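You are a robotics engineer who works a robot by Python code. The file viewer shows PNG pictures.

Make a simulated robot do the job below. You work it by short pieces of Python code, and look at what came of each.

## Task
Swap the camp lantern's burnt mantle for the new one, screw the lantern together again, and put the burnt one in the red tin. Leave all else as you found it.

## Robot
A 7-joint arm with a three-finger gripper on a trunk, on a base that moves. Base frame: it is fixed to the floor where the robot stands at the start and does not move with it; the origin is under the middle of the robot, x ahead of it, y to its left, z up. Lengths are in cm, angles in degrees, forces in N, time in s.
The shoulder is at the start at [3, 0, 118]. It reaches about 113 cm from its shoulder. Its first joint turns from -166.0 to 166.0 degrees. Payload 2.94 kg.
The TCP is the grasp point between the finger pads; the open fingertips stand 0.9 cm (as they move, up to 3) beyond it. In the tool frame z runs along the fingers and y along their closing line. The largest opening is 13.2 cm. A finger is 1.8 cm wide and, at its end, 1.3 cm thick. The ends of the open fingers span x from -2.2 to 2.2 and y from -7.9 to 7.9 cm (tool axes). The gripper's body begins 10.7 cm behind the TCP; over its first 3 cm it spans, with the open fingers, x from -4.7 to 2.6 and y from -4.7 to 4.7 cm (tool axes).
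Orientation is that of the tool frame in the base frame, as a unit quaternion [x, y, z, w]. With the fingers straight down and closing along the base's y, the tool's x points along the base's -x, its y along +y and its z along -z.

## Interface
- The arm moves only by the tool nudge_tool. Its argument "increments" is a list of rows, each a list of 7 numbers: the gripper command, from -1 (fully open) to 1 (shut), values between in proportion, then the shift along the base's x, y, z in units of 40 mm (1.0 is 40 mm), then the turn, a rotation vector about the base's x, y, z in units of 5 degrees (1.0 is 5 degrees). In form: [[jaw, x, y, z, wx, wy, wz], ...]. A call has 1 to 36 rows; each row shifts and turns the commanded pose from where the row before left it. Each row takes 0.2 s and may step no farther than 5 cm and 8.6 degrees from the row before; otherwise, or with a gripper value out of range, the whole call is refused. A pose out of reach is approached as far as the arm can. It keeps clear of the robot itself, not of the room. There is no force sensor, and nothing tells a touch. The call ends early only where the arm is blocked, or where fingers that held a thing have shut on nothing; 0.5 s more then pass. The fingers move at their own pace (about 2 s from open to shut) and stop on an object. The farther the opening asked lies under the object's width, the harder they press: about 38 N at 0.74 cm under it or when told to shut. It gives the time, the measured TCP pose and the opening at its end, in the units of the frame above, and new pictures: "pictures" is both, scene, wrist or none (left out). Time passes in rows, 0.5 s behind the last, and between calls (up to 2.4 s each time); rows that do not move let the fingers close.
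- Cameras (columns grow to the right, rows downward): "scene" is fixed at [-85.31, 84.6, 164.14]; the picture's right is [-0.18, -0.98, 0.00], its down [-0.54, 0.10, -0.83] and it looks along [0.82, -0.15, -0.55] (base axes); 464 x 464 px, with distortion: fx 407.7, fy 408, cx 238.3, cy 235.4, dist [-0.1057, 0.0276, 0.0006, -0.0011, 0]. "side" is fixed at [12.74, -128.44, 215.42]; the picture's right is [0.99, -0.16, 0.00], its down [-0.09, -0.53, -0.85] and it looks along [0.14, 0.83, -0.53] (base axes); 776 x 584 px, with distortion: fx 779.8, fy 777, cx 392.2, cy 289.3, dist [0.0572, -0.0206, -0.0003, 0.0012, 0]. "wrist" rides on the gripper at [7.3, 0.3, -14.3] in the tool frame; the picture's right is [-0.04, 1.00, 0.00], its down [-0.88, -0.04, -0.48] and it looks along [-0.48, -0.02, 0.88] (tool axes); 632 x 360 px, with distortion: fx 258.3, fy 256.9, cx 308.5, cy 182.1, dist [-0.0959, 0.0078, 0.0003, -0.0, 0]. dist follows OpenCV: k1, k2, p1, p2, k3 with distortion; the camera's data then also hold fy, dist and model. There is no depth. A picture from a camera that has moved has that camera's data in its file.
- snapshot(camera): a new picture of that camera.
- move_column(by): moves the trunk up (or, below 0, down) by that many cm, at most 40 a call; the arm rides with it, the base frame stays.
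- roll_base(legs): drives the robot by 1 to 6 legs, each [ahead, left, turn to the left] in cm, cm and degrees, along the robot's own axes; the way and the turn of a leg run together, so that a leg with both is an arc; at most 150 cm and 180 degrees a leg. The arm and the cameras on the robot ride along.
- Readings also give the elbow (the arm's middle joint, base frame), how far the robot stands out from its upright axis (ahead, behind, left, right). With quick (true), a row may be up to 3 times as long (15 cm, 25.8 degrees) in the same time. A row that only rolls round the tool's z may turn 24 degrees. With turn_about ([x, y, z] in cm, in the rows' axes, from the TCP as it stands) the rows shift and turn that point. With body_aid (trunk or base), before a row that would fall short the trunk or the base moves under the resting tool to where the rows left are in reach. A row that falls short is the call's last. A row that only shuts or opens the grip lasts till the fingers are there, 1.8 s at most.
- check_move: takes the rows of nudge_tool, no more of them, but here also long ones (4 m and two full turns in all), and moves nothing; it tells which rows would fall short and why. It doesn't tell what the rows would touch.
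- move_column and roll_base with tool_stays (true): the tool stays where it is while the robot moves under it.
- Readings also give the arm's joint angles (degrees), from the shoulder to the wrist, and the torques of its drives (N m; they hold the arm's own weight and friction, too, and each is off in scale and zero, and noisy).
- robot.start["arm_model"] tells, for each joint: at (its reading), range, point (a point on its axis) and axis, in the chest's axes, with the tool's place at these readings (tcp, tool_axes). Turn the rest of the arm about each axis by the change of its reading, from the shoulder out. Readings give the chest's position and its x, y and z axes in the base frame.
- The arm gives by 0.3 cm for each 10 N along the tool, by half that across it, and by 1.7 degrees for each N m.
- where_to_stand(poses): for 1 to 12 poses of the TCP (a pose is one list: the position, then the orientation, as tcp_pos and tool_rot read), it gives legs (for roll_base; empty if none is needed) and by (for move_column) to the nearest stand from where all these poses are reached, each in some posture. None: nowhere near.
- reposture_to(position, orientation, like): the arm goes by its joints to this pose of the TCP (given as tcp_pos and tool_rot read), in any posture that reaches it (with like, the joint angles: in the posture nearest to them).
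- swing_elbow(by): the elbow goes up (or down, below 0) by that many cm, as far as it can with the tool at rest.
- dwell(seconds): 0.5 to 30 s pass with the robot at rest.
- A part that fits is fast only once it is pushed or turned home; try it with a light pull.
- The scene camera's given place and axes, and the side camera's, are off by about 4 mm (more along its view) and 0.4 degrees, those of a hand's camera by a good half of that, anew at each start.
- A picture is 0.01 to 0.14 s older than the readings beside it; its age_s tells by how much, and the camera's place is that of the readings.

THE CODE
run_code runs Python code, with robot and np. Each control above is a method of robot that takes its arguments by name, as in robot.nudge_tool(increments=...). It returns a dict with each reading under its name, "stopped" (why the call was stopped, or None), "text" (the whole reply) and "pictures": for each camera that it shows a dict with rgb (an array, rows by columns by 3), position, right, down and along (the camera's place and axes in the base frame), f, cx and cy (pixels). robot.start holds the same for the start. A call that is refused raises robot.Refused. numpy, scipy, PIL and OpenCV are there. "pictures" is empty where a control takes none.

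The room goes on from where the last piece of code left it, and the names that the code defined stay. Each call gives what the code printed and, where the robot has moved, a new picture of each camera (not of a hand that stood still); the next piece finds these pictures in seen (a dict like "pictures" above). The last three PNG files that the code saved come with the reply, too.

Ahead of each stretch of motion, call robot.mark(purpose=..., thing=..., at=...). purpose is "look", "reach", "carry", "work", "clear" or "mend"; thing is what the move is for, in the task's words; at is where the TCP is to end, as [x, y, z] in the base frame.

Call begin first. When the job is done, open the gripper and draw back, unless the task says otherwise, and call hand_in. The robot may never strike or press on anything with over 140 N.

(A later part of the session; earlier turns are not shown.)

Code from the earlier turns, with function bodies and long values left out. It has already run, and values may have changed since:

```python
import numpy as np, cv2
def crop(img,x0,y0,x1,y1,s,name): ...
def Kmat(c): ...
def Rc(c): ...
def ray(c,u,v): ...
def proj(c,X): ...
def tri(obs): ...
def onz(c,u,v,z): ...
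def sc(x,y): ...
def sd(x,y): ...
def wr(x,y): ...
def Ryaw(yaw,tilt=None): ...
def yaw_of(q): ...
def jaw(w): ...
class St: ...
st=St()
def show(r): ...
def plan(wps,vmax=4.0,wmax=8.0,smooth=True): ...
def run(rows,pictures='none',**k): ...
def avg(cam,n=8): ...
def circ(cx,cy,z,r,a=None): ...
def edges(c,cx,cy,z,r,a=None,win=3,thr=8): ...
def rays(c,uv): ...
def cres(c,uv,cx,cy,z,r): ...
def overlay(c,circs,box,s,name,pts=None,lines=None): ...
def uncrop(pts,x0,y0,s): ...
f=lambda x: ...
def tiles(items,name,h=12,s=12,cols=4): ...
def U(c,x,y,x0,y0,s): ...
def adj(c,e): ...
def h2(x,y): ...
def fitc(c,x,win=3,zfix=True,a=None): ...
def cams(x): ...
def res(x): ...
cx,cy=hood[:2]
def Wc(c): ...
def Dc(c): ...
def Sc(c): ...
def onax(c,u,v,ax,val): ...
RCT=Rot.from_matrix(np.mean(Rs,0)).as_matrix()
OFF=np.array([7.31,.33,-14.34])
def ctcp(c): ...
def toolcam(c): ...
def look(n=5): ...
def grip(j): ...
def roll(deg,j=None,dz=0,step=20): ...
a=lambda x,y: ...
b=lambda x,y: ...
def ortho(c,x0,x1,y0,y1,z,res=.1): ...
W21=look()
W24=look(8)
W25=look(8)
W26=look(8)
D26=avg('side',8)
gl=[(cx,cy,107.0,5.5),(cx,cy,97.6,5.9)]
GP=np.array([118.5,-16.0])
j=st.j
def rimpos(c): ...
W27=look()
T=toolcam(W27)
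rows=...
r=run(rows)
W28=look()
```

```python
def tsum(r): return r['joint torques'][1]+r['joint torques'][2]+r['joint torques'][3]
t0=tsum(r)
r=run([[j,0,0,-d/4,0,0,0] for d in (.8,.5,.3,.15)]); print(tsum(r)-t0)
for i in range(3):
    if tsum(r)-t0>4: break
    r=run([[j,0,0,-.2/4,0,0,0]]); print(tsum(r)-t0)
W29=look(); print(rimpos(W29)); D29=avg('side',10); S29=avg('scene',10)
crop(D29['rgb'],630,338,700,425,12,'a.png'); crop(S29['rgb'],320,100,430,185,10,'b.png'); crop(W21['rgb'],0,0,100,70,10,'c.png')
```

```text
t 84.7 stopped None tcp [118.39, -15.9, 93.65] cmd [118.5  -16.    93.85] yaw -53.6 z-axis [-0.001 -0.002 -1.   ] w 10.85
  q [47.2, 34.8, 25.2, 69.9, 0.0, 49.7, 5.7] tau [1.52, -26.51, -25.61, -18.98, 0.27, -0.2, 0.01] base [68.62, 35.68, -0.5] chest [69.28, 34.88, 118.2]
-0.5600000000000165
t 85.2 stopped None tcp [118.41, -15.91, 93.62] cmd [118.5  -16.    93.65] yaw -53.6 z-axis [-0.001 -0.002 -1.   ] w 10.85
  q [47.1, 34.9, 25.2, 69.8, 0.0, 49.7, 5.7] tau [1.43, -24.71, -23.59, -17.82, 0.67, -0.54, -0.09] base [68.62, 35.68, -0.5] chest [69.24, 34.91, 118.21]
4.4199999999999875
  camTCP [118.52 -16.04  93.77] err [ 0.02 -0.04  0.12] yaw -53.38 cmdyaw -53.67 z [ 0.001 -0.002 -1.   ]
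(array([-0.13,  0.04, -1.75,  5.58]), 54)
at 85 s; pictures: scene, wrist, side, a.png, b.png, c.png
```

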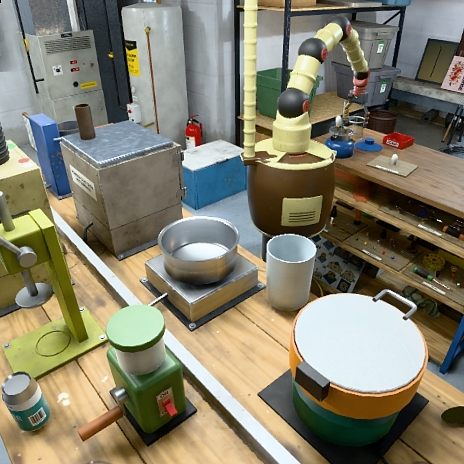

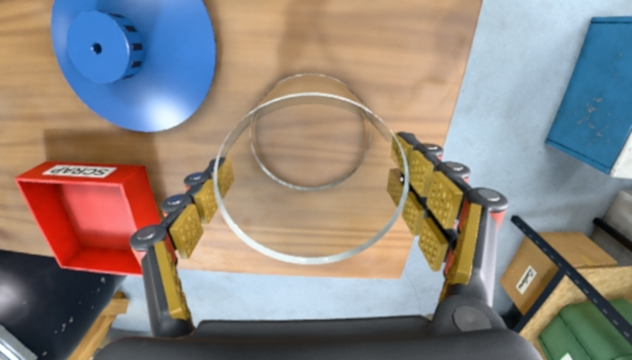

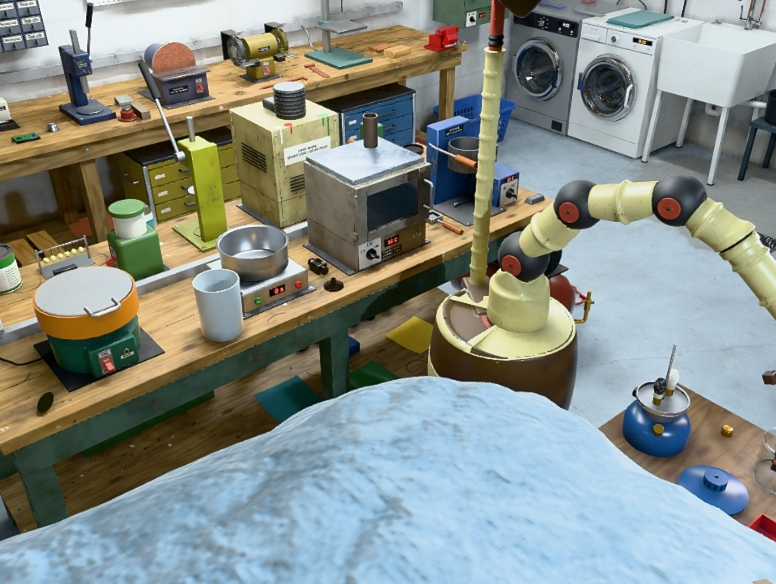

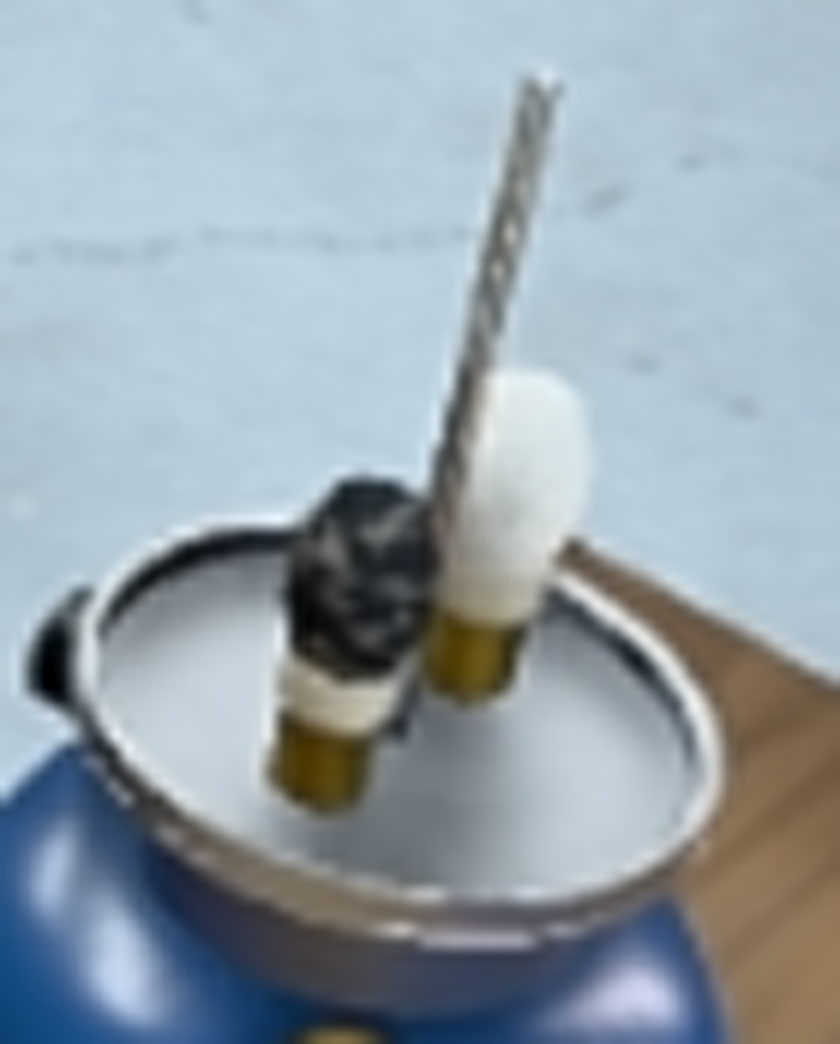

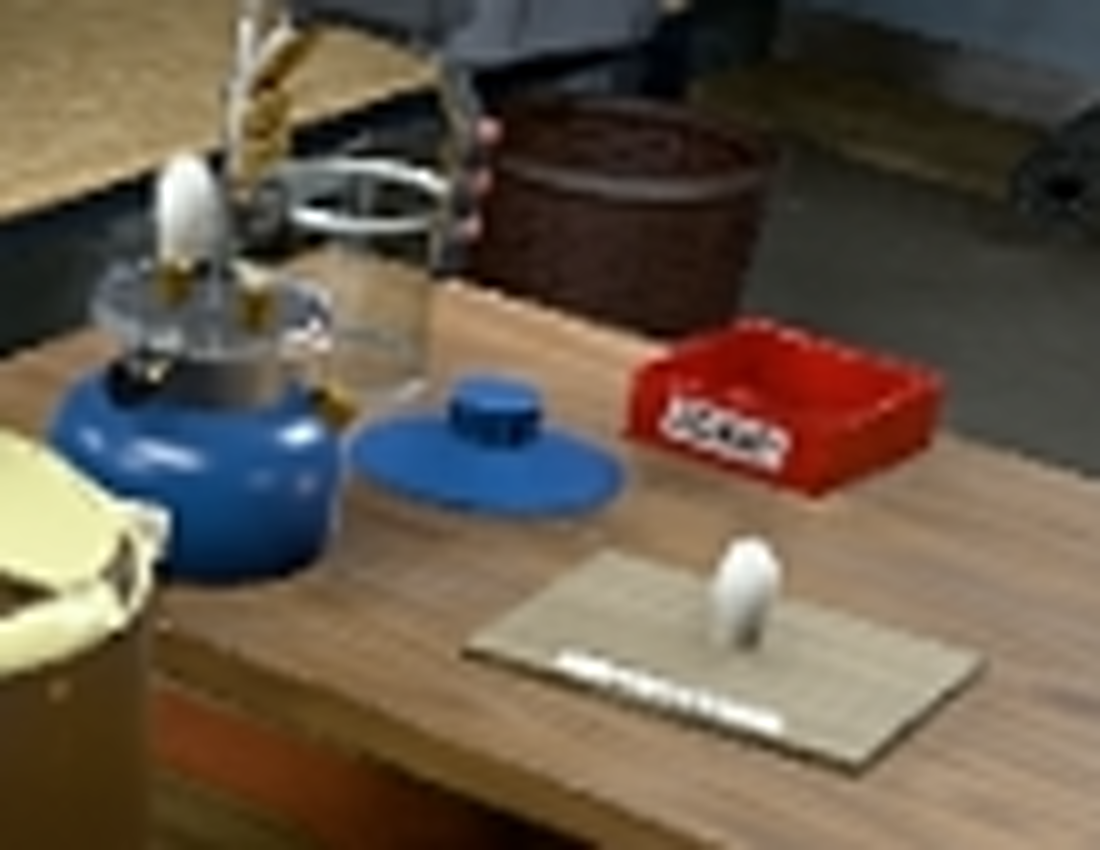

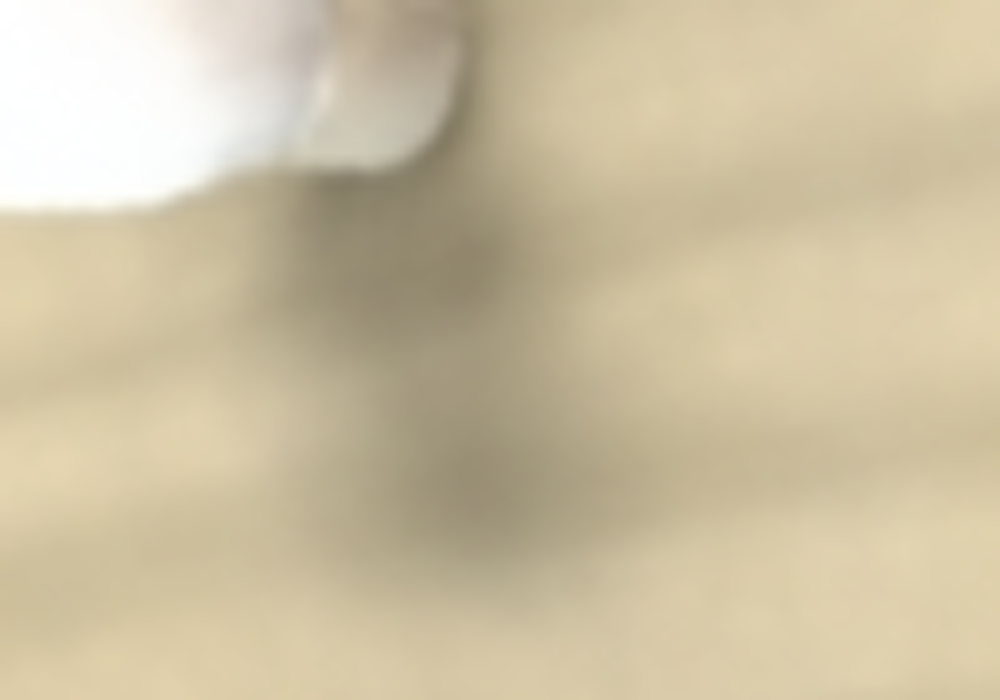

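```python
GLZ=93.78
def cmdcam(c,p,R=None):
    """camera placed from a given TCP pose instead of its own noisy reading"""
    p0,R0=ctcp(c); R=R0 if R is None else R
    c2=dict(c); c2['position']=np.array(p)+R@OFF; c2['right'],c2['down'],c2['along']=RCT@R.T; return Wc(c2)
A25=cmdcam(W25,(97.14,1.25,105.23)); A24=cmdcam(W24,(97.18,1.25,111.0))
for nm,a_,b_ in [('burnt brass',(377,393),(320,785)),('white brass',(593,403),(467,677)),('rod foot',(485,400),(397,735)),('rod top',(497,925),(543,80)),('burnt mid',(350,478),(363,580)),('white mid',(624,497),(517,470))]:
    print(nm,tri([U(A25,*a_,190,35,4),U(Dc(D29),*b_,630,338,12)]))
ang=np.radians(33); rr=2.6
BM=np.array([cx-rr*np.cos(ang),cy-rr*np.sin(ang)]); WM=np.array([cx+rr*np.cos(ang),cy+rr*np.sin(ang)]); print(BM,WM)
def mant(p,z0=98.6): return [(*p,z0,1.0),(*p,z0+1.0,1.0),(*p,z0+3.2,1.35),(*p,z0+5.2,.5)]
ms=mant(BM)+mant(WM)+[(*BM,96.9,.85),(*WM,96.9,.85),(cx,cy,112.4,.3)]
overlay(A25,ms,(245,115,375,195),9,'a.png'); overlay(Dc(D29),ms,(645,362,690,412),20,'b.png')
```

```text
burnt brass (array([95.21,  0.03, 96.68]), [0.11, 0.11])
white brass (array([99.45,  2.62, 96.68]), [0.1, 0.1])
rod foot (array([97.37,  1.26, 96.62]), [0.1, 0.1])
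rod top (array([ 97.32,   1.25, 112.4 ]), [0.04, 0.04])
burnt mid (array([ 95.14,   0.01, 101.77]), [0.07, 0.07])
white mid (array([ 99.51,   2.59, 101.85]), [0.02, 0.02])
[95.051 -0.212] [99.412  2.62 ]
at 85 s; pictures: a.png, b.png
```

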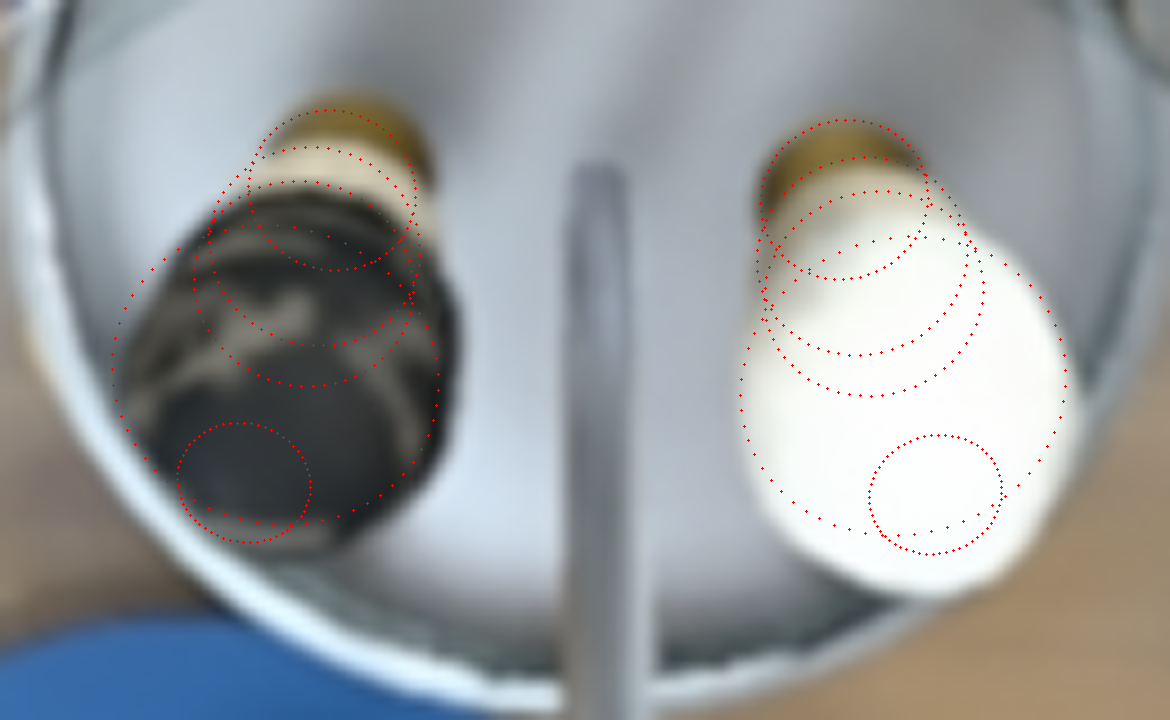

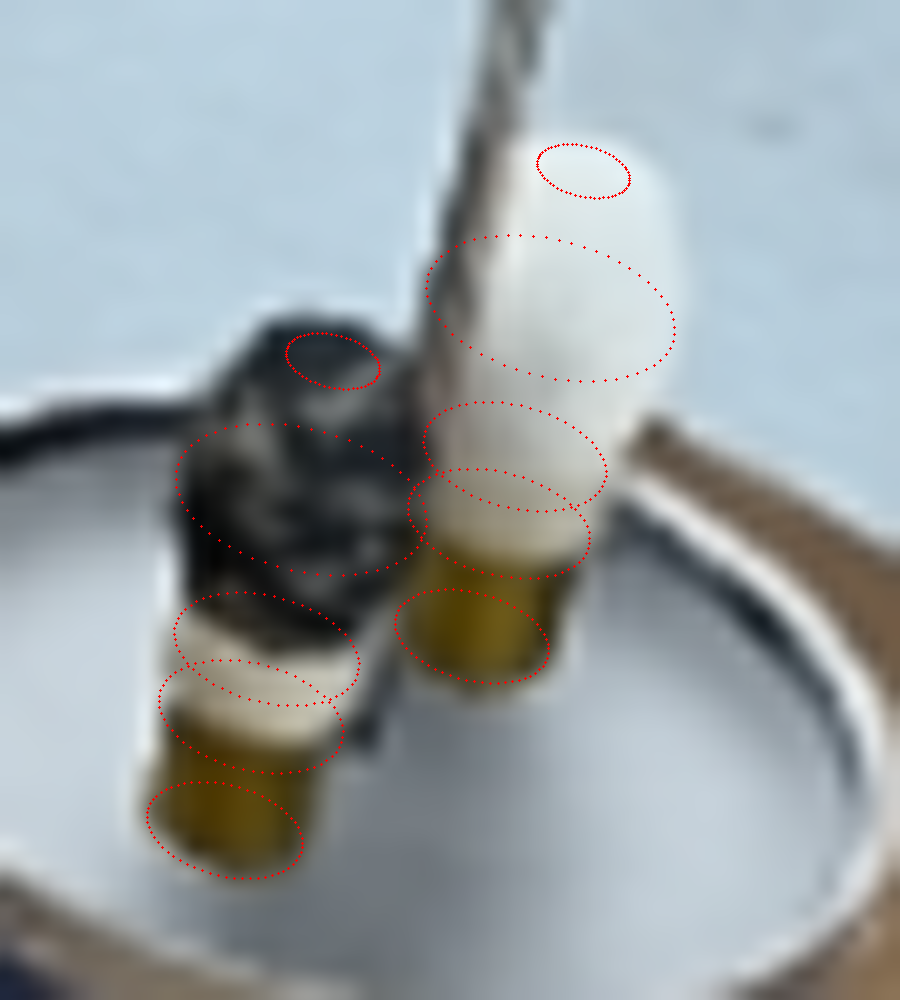

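```python
BM=np.array([95.1,-.07])
robot.mark(purpose='clear',thing="camp lantern's glass globe",at=[*GP,101])
r=run([[j,0,0,.1/4,0,0,0]]+grip(-1)); W30=look(); print(rimpos(W30))
robot.mark(purpose='reach',thing="burnt mantle",at=[*BM,104])
rows=plan([((*GP,101),0,None),((116,-14,111),20,jaw(10)),((107,-8,118),28,jaw(6.5)),((97,-1.5,119),28,jaw(4.8)),((*BM,116.5),8.67,None),((*BM,109),0,None)],vmax=3.6,wmax=8.4)
r=run(rows); W31=look(8); D31=avg('side',6)
def mant(p,z0=99.0): return [(*p,z0,1.0),(*p,z0+1.2,1.0),(*p,z0+3.1,1.35)]
ms=mant(BM)+[(*BM,96.9,.85),(cx,cy,112.4,.3),(cx,cy,97.6,5.9)]
overlay(cmdcam(W31,st.p),ms,(245,75,375,245),6,'a.png')
```

```text
t 86.3 stopped None tcp [118.36, -15.9, 93.56] cmd [118.5  -16.    93.75] yaw -53.6 z-axis [-0.001 -0.002 -1.   ] w 13.23
  q [47.2, 34.9, 25.3, 69.9, 0.0, 49.6, 5.7] tau [1.69, -25.41, -24.58, -18.17, 0.25, -0.11, 0.0] base [68.62, 35.68, -0.5] chest [69.26, 34.91, 118.2]
  camTCP [118.3  -15.93  93.69] err [-0.2   0.07 -0.06] yaw -53.52 cmdyaw -53.67 z [-0.002 -0.001 -1.   ]
(array([ 0.06,  0.11, -1.75,  5.32]), 55)
t 90.1 stopped None tcp [94.98, 0.2, 108.88] cmd [ 95.1   -0.07 109.  ] yaw 31.1 z-axis [ 0.003  0.005 -1.   ] w 4.93
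  q [56.3, -9.9, 30.7, 110.3, 0.4, 49.0, -88.3] tau [1.19, -9.74, -17.82, -18.06, 0.07, -0.16, 0.02] base [68.62, 35.68, -0.5] chest [68.96, 35.15, 118.27]
  camTCP [ 94.93   0.1  108.96] err [-0.17  0.17 -0.04] yaw 31.09 cmdyaw 31.00 z [ 0.003  0.004 -1.   ]
at 90 s; pictures: scene, wrist, side, a.png
```

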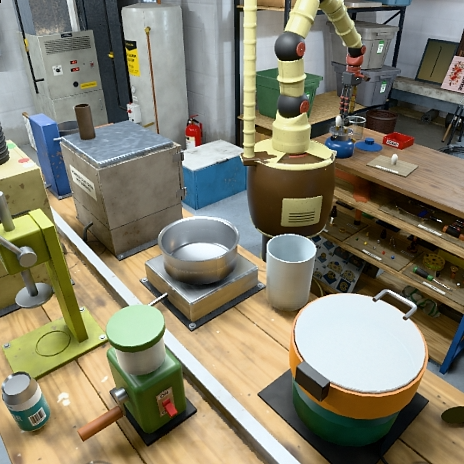

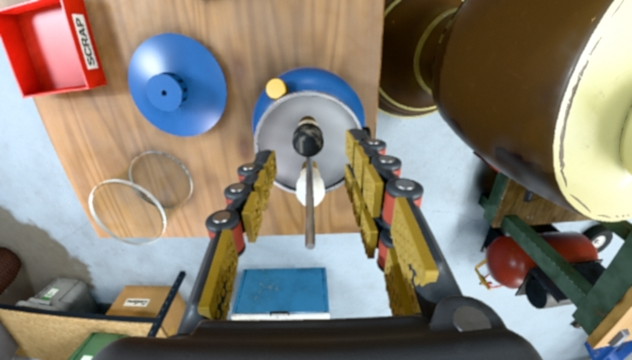

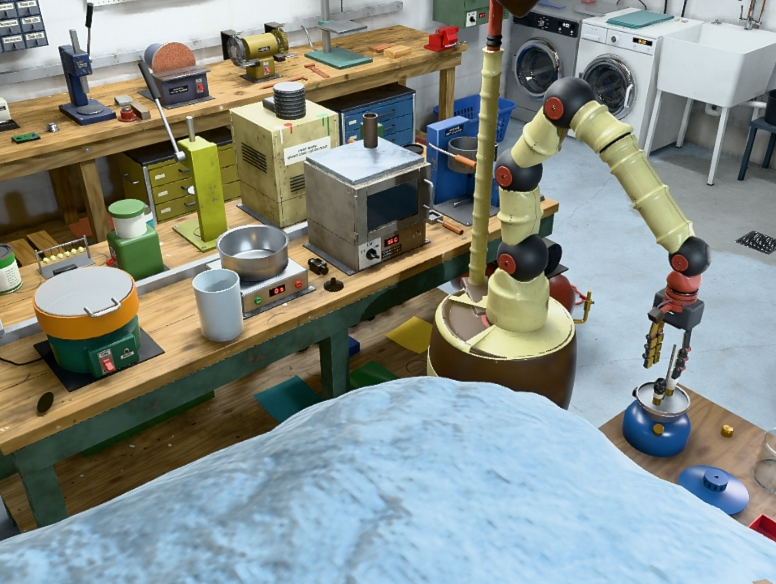

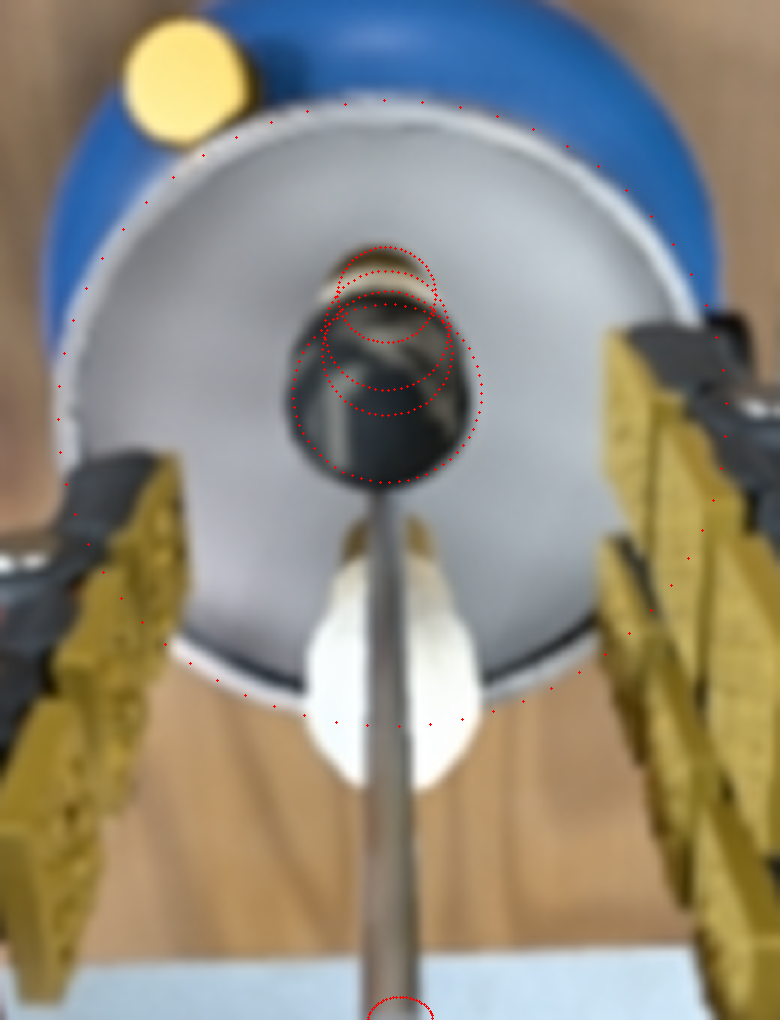

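```python
BMc=np.array([95.15,-.18])
rows=plan([((*BMc,104.0),0,jaw(3.8))],vmax=2)
for row in rows: row[4]=np.degrees(-.0025)/5/len(rows); row[5]=np.degrees(.003)/5/len(rows)
r=run(rows); W32=look(8); D32=avg('side',8)
def tm(z0,p=(0,0)): return [(*p,z0,1.0),(*p,z0-1.2,1.0),(*p,z0-3.1,1.3)]
overlay(toolcam(W32),tm(5.0)+[(0,0,7.1,.85)],(260,105,365,205),10,'a.png'); crop(D32['rgb'],630,338,700,425,12,'b.png')
```

```text
t 91.4 stopped None tcp [94.96, -0.13, 103.87] cmd [ 95.15  -0.18 104.  ] yaw 31.0 z-axis [-0.004  0.001 -1.   ] w 3.92
  q [56.2, -7.0, 34.0, 110.6, -0.1, 42.4, -87.8] tau [2.17, -11.57, -18.08, -16.1, 0.25, -0.17, -0.06] base [68.62, 35.68, -0.5] chest [68.99, 35.1, 118.26]
  camTCP [ 94.92  -0.11 103.95] err [-0.23  0.07 -0.05] yaw 30.95 cmdyaw 31.00 z [-0.004  0.001 -1.   ]
at 91 s; pictures: scene, wrist, side, a.png, b.png
```

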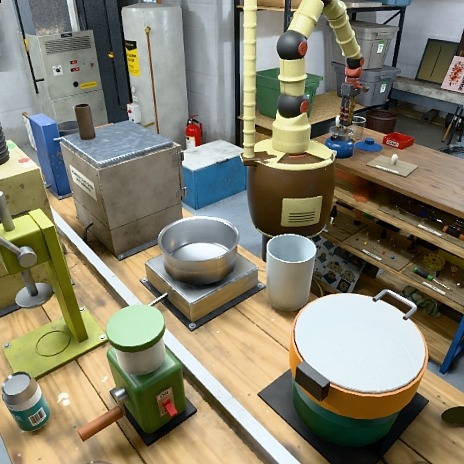

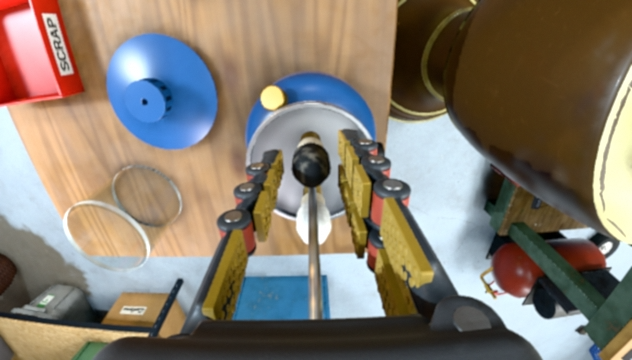

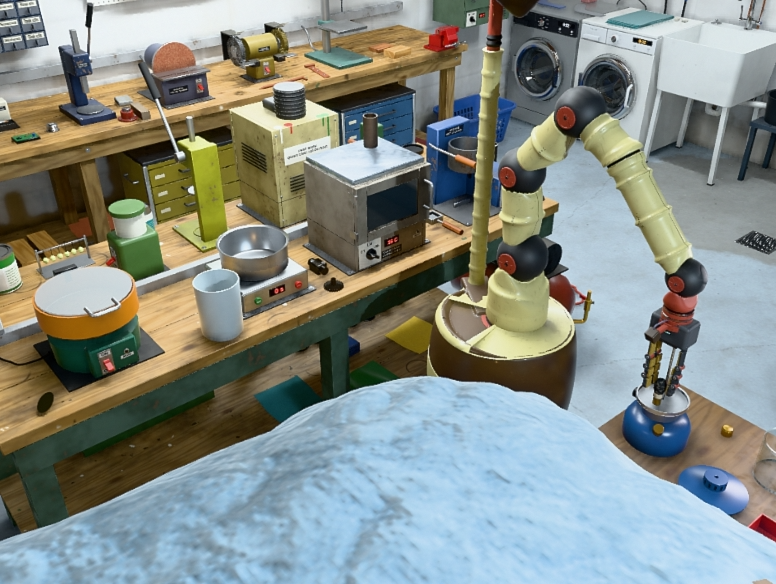

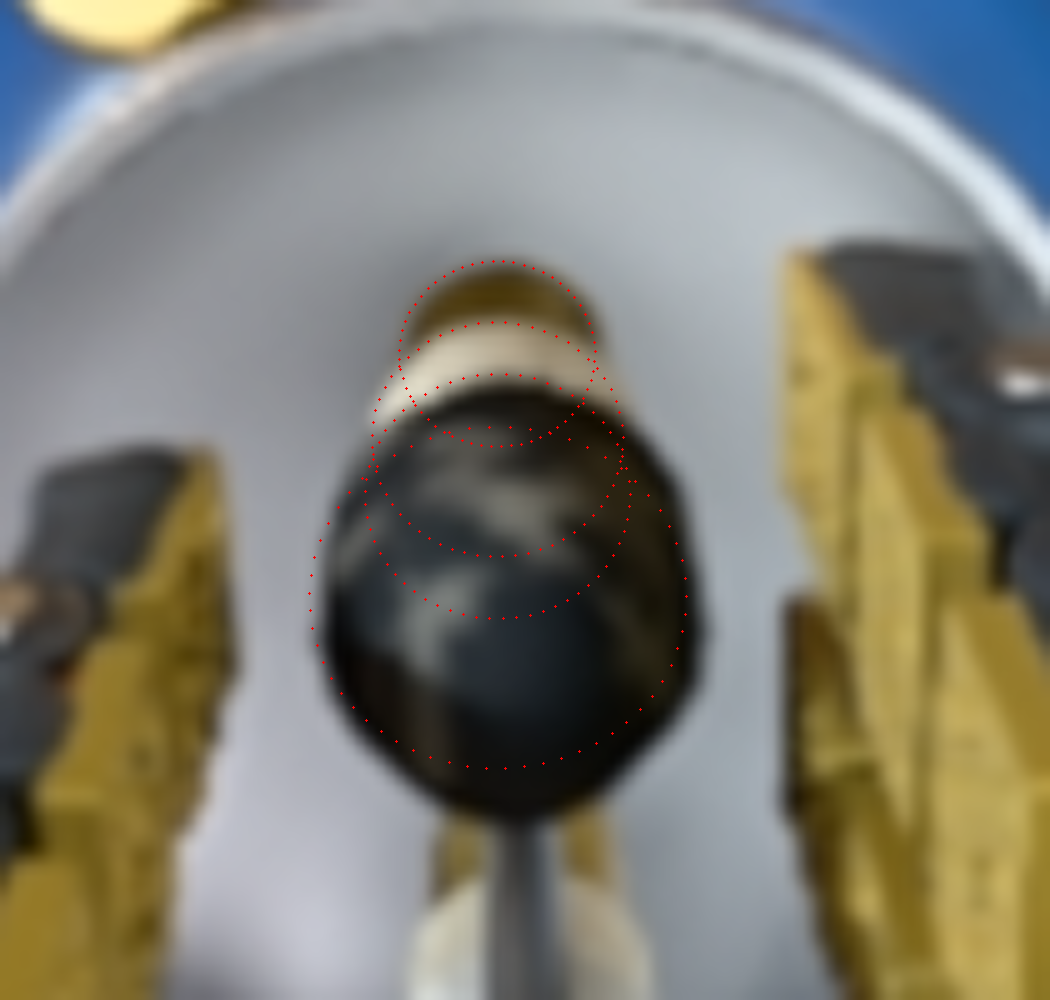

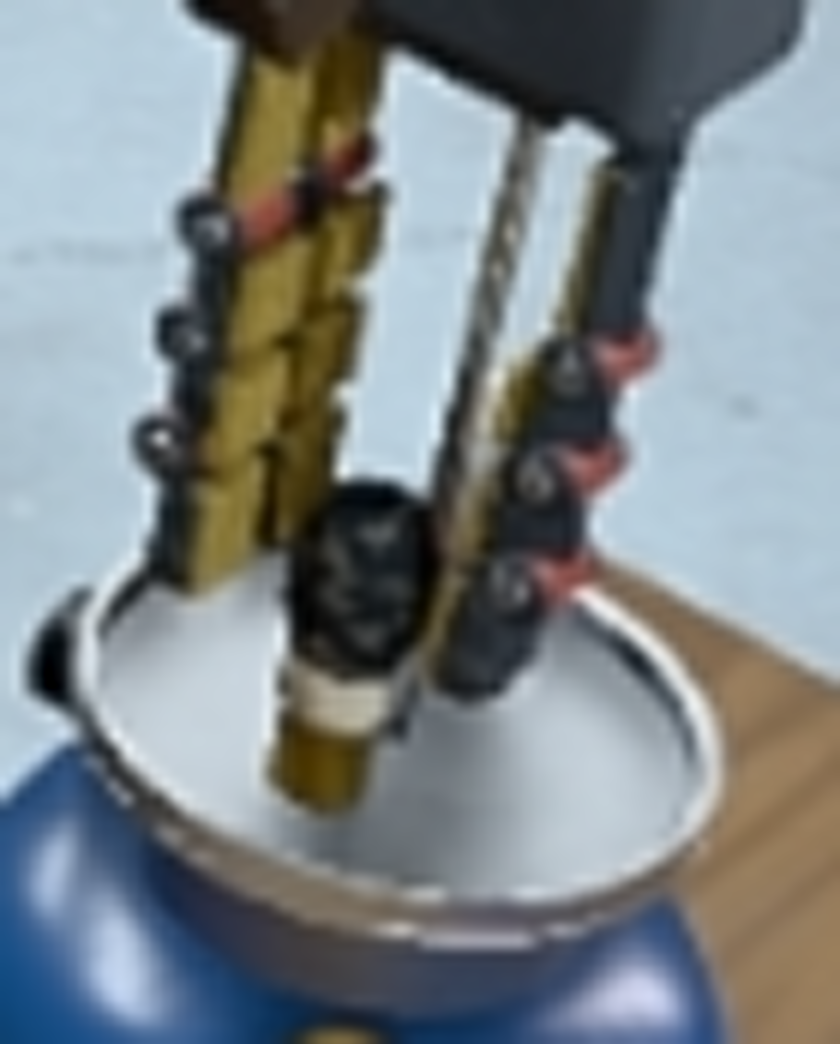

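```python
r=run([[jaw(3.3),0,.06/4,0,0,0,0]]+grip(jaw(2.25))); W33=look(8); t0=tsum(r); BMgrip=st.p.copy()
robot.mark(purpose='work',thing="burnt mantle",at=[*BMc,107])
overlay(toolcam(W33),tm(5.0)+[(0,0,7.1,.85)],(260,105,365,205),10,'a.png')
if r['gripper_width']>2.42:
    j=st.j
    r=run([[j,0,0,d/4,0,0,0] for d in (.1,.15,.15)]); print(tsum(r)-t0); W34=look(8); D34=avg('side',8)
    overlay(toolcam(W34),tm(5.0)+[(0,0,7.1,.85)],(260,105,365,205),10,'c.png'); crop(D34['rgb'],630,338,700,425,12,'b.png')
```

```text
t 92.8 stopped None tcp [94.96, -0.12, 103.79] cmd [ 95.15  -0.12 104.  ] yaw 31.1 z-axis [ 0.003  0.003 -1.   ] w 2.62
  q [56.3, -7.1, 34.1, 110.7, 0.3, 42.2, -88.2] tau [1.46, -10.91, -18.23, -16.42, 0.27, -0.17, -0.08] base [68.62, 35.68, -0.5] chest [68.99, 35.11, 118.26]
  camTCP [ 95.18  -0.   103.96] err [ 0.03  0.12 -0.04] yaw 31.02 cmdyaw 31.00 z [ 0.002  0.002 -1.   ]
t 93.9 stopped None tcp [95.04, -0.04, 104.3] cmd [ 95.15  -0.12 104.4 ] yaw 31.1 z-axis [ 0.001  0.002 -1.   ] w 2.62
  q [56.2, -7.3, 33.8, 110.7, 0.2, 42.8, -88.0] tau [1.02, -10.84, -18.71, -16.94, 0.37, -0.08, 0.0] base [68.62, 35.68, -0.5] chest [68.97, 35.1, 118.26]
-0.9299999999999997
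  camTCP [ 95.12  -0.11 104.38] err [-0.03  0.01 -0.02] yaw 31.03 cmdyaw 31.00 z [ 0.002  0.001 -1.   ]
at 94 s; pictures: scene, wrist, side, a.png, c.png, b.png
```

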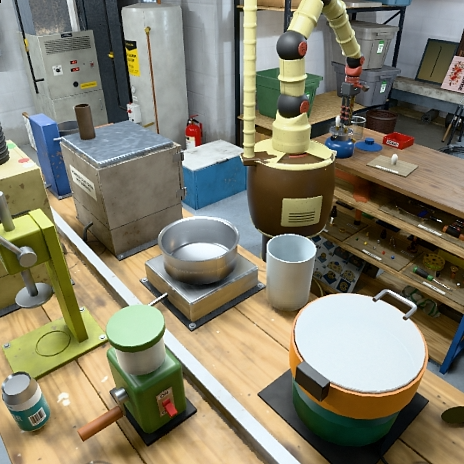

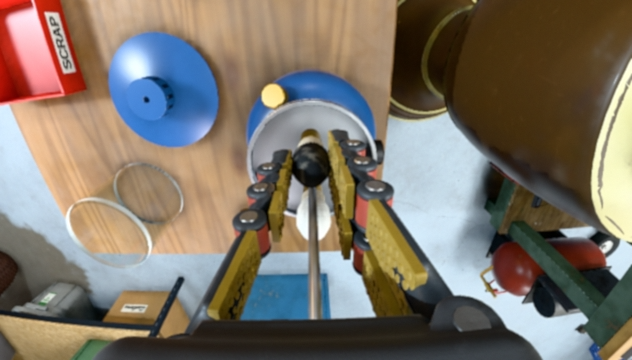

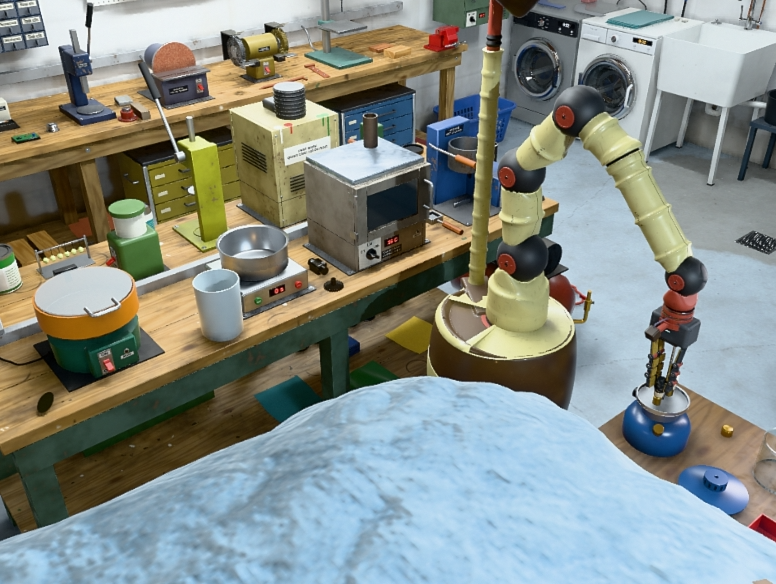

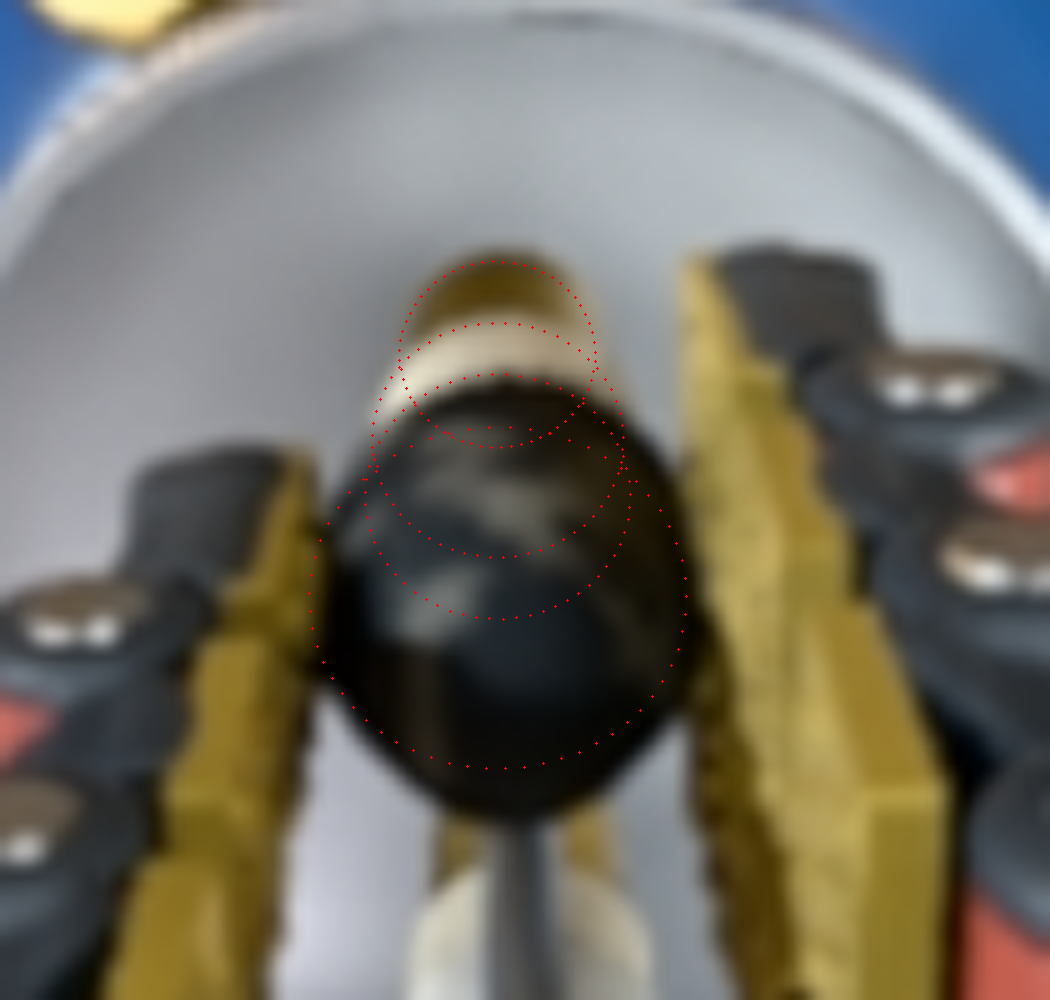

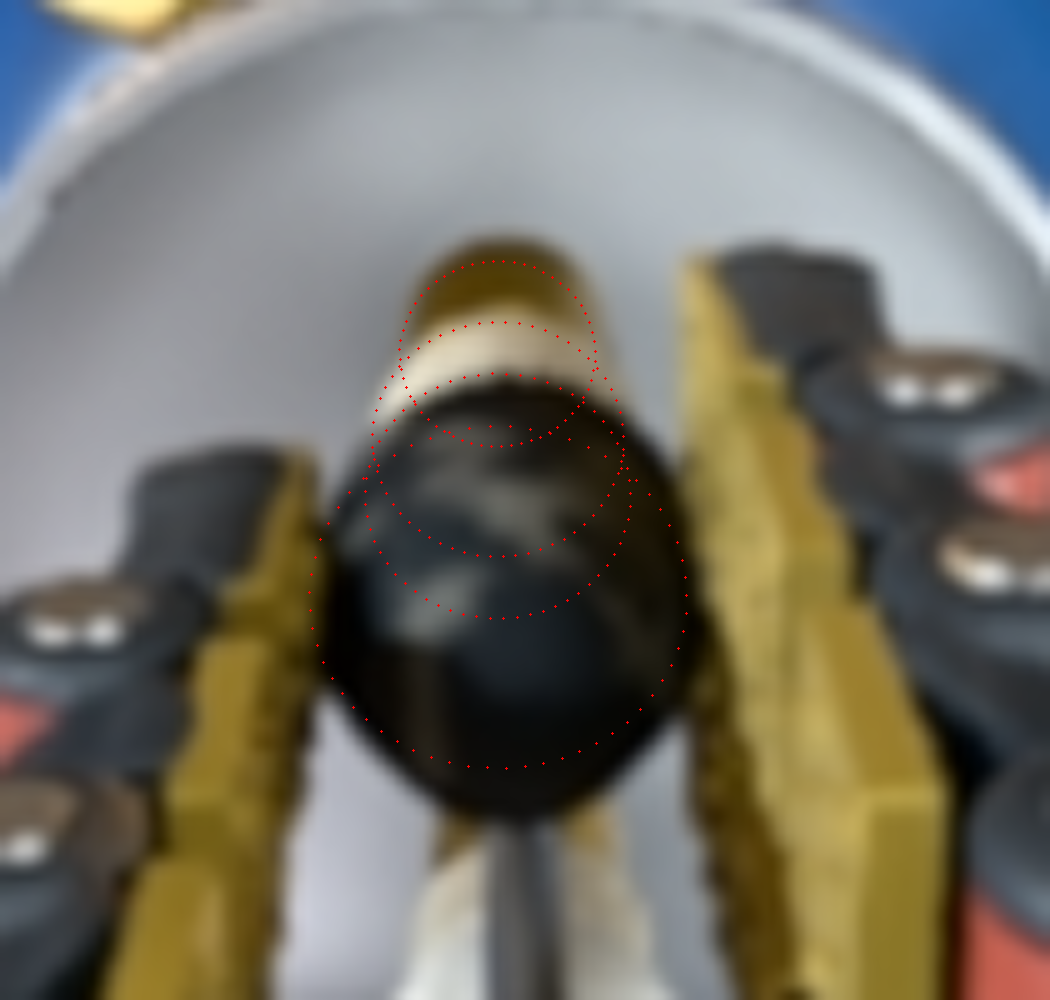

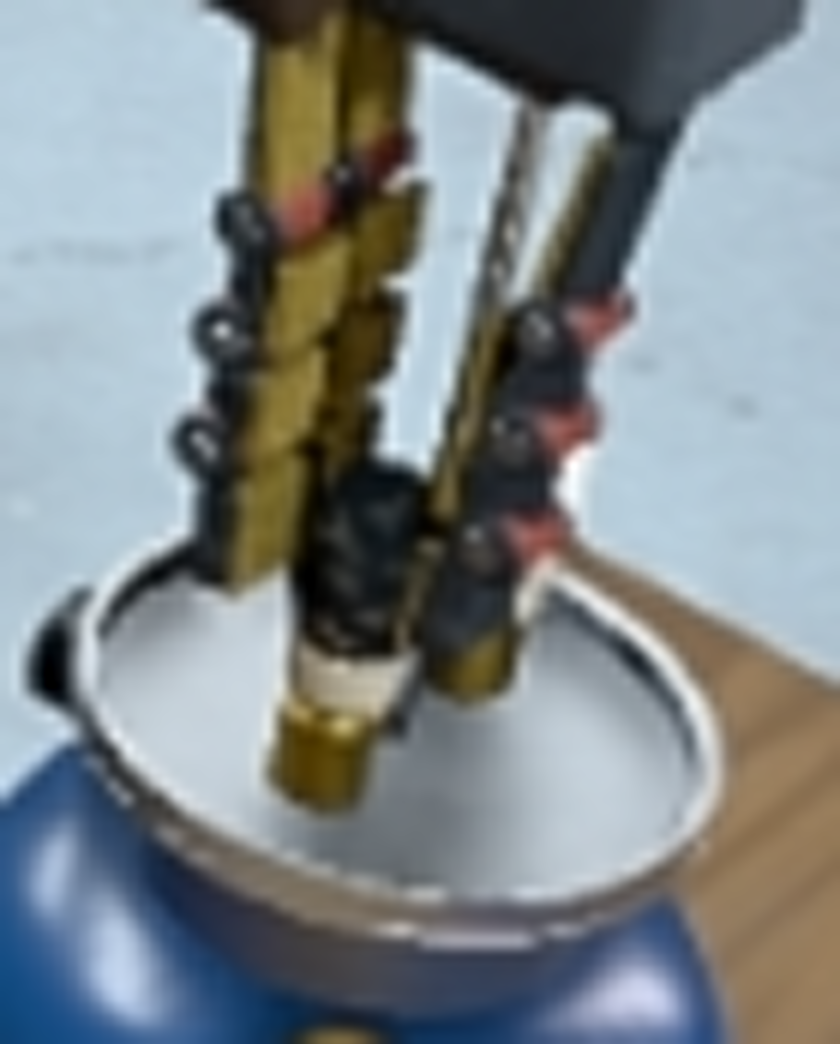

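```python
r=run([[j,0,0,d/4,0,0,0] for d in (.4,.8,1.4,1.4)]); W35=look(8); D35=avg('side',10); P35=st.p.copy()
crop(W35['rgb'],260,85,365,205,9,'a.png'); crop(D35['rgb'],630,338,700,425,12,'b.png')
TP=np.array([104.3,-36.1])
robot.mark(purpose='carry',thing="burnt mantle",at=[*TP,90.8])
rows=plan([((92,-3,109.5),0,None),((93.5,-12,108),0,None),((102,-31,101),0,None),((*TP,97.5),0,None),((*TP,92.3),0,None)],vmax=3.6)
print(robot.check_move(increments=rows)['text'])
if r['gripper_width']>2.45:
    r=run(rows); W36=look(); D36=avg('side',12); crop(D36['rgb'],640,365,690,415,18,'c.png')
```

```text
t 95.1 stopped None tcp [95.0, -0.15, 108.34] cmd [ 95.15  -0.12 108.4 ] yaw 31.1 z-axis [ 0.004  0.001 -1.   ] w 2.62
  q [56.3, -9.4, 30.9, 110.1, 0.3, 48.3, -88.2] tau [1.95, -9.73, -18.12, -17.64, 0.13, -0.01, -0.01] base [68.62, 35.68, -0.5] chest [68.96, 35.15, 118.26]
  camTCP [ 95.15  -0.12 108.54] err [ 0.   -0.    0.14] yaw 31.05 cmdyaw 31.00 z [ 0.002  0.001 -1.   ]
every row is in reach
t 98.7 stopped None tcp [104.27, -36.09, 92.01] cmd [104.3 -36.1  92.3] yaw 31.0 z-axis [-0.004 -0.001 -1.   ] w 2.62
  q [64.9, 51.3, 17.7, 50.9, -0.2, 59.9, -96.5] tau [1.23, -29.66, -26.5, -19.69, 0.13, 0.02, -0.01] base [68.62, 35.68, -0.5] chest [69.1, 34.58, 118.18]
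  camTCP [104.3  -36.11  92.05] err [-0.   -0.01 -0.25] yaw 31.06 cmdyaw 31.00 z [-0.005 -0.001 -1.   ]
at 99 s; pictures: scene, wrist, side, a.png, b.png, c.png
```

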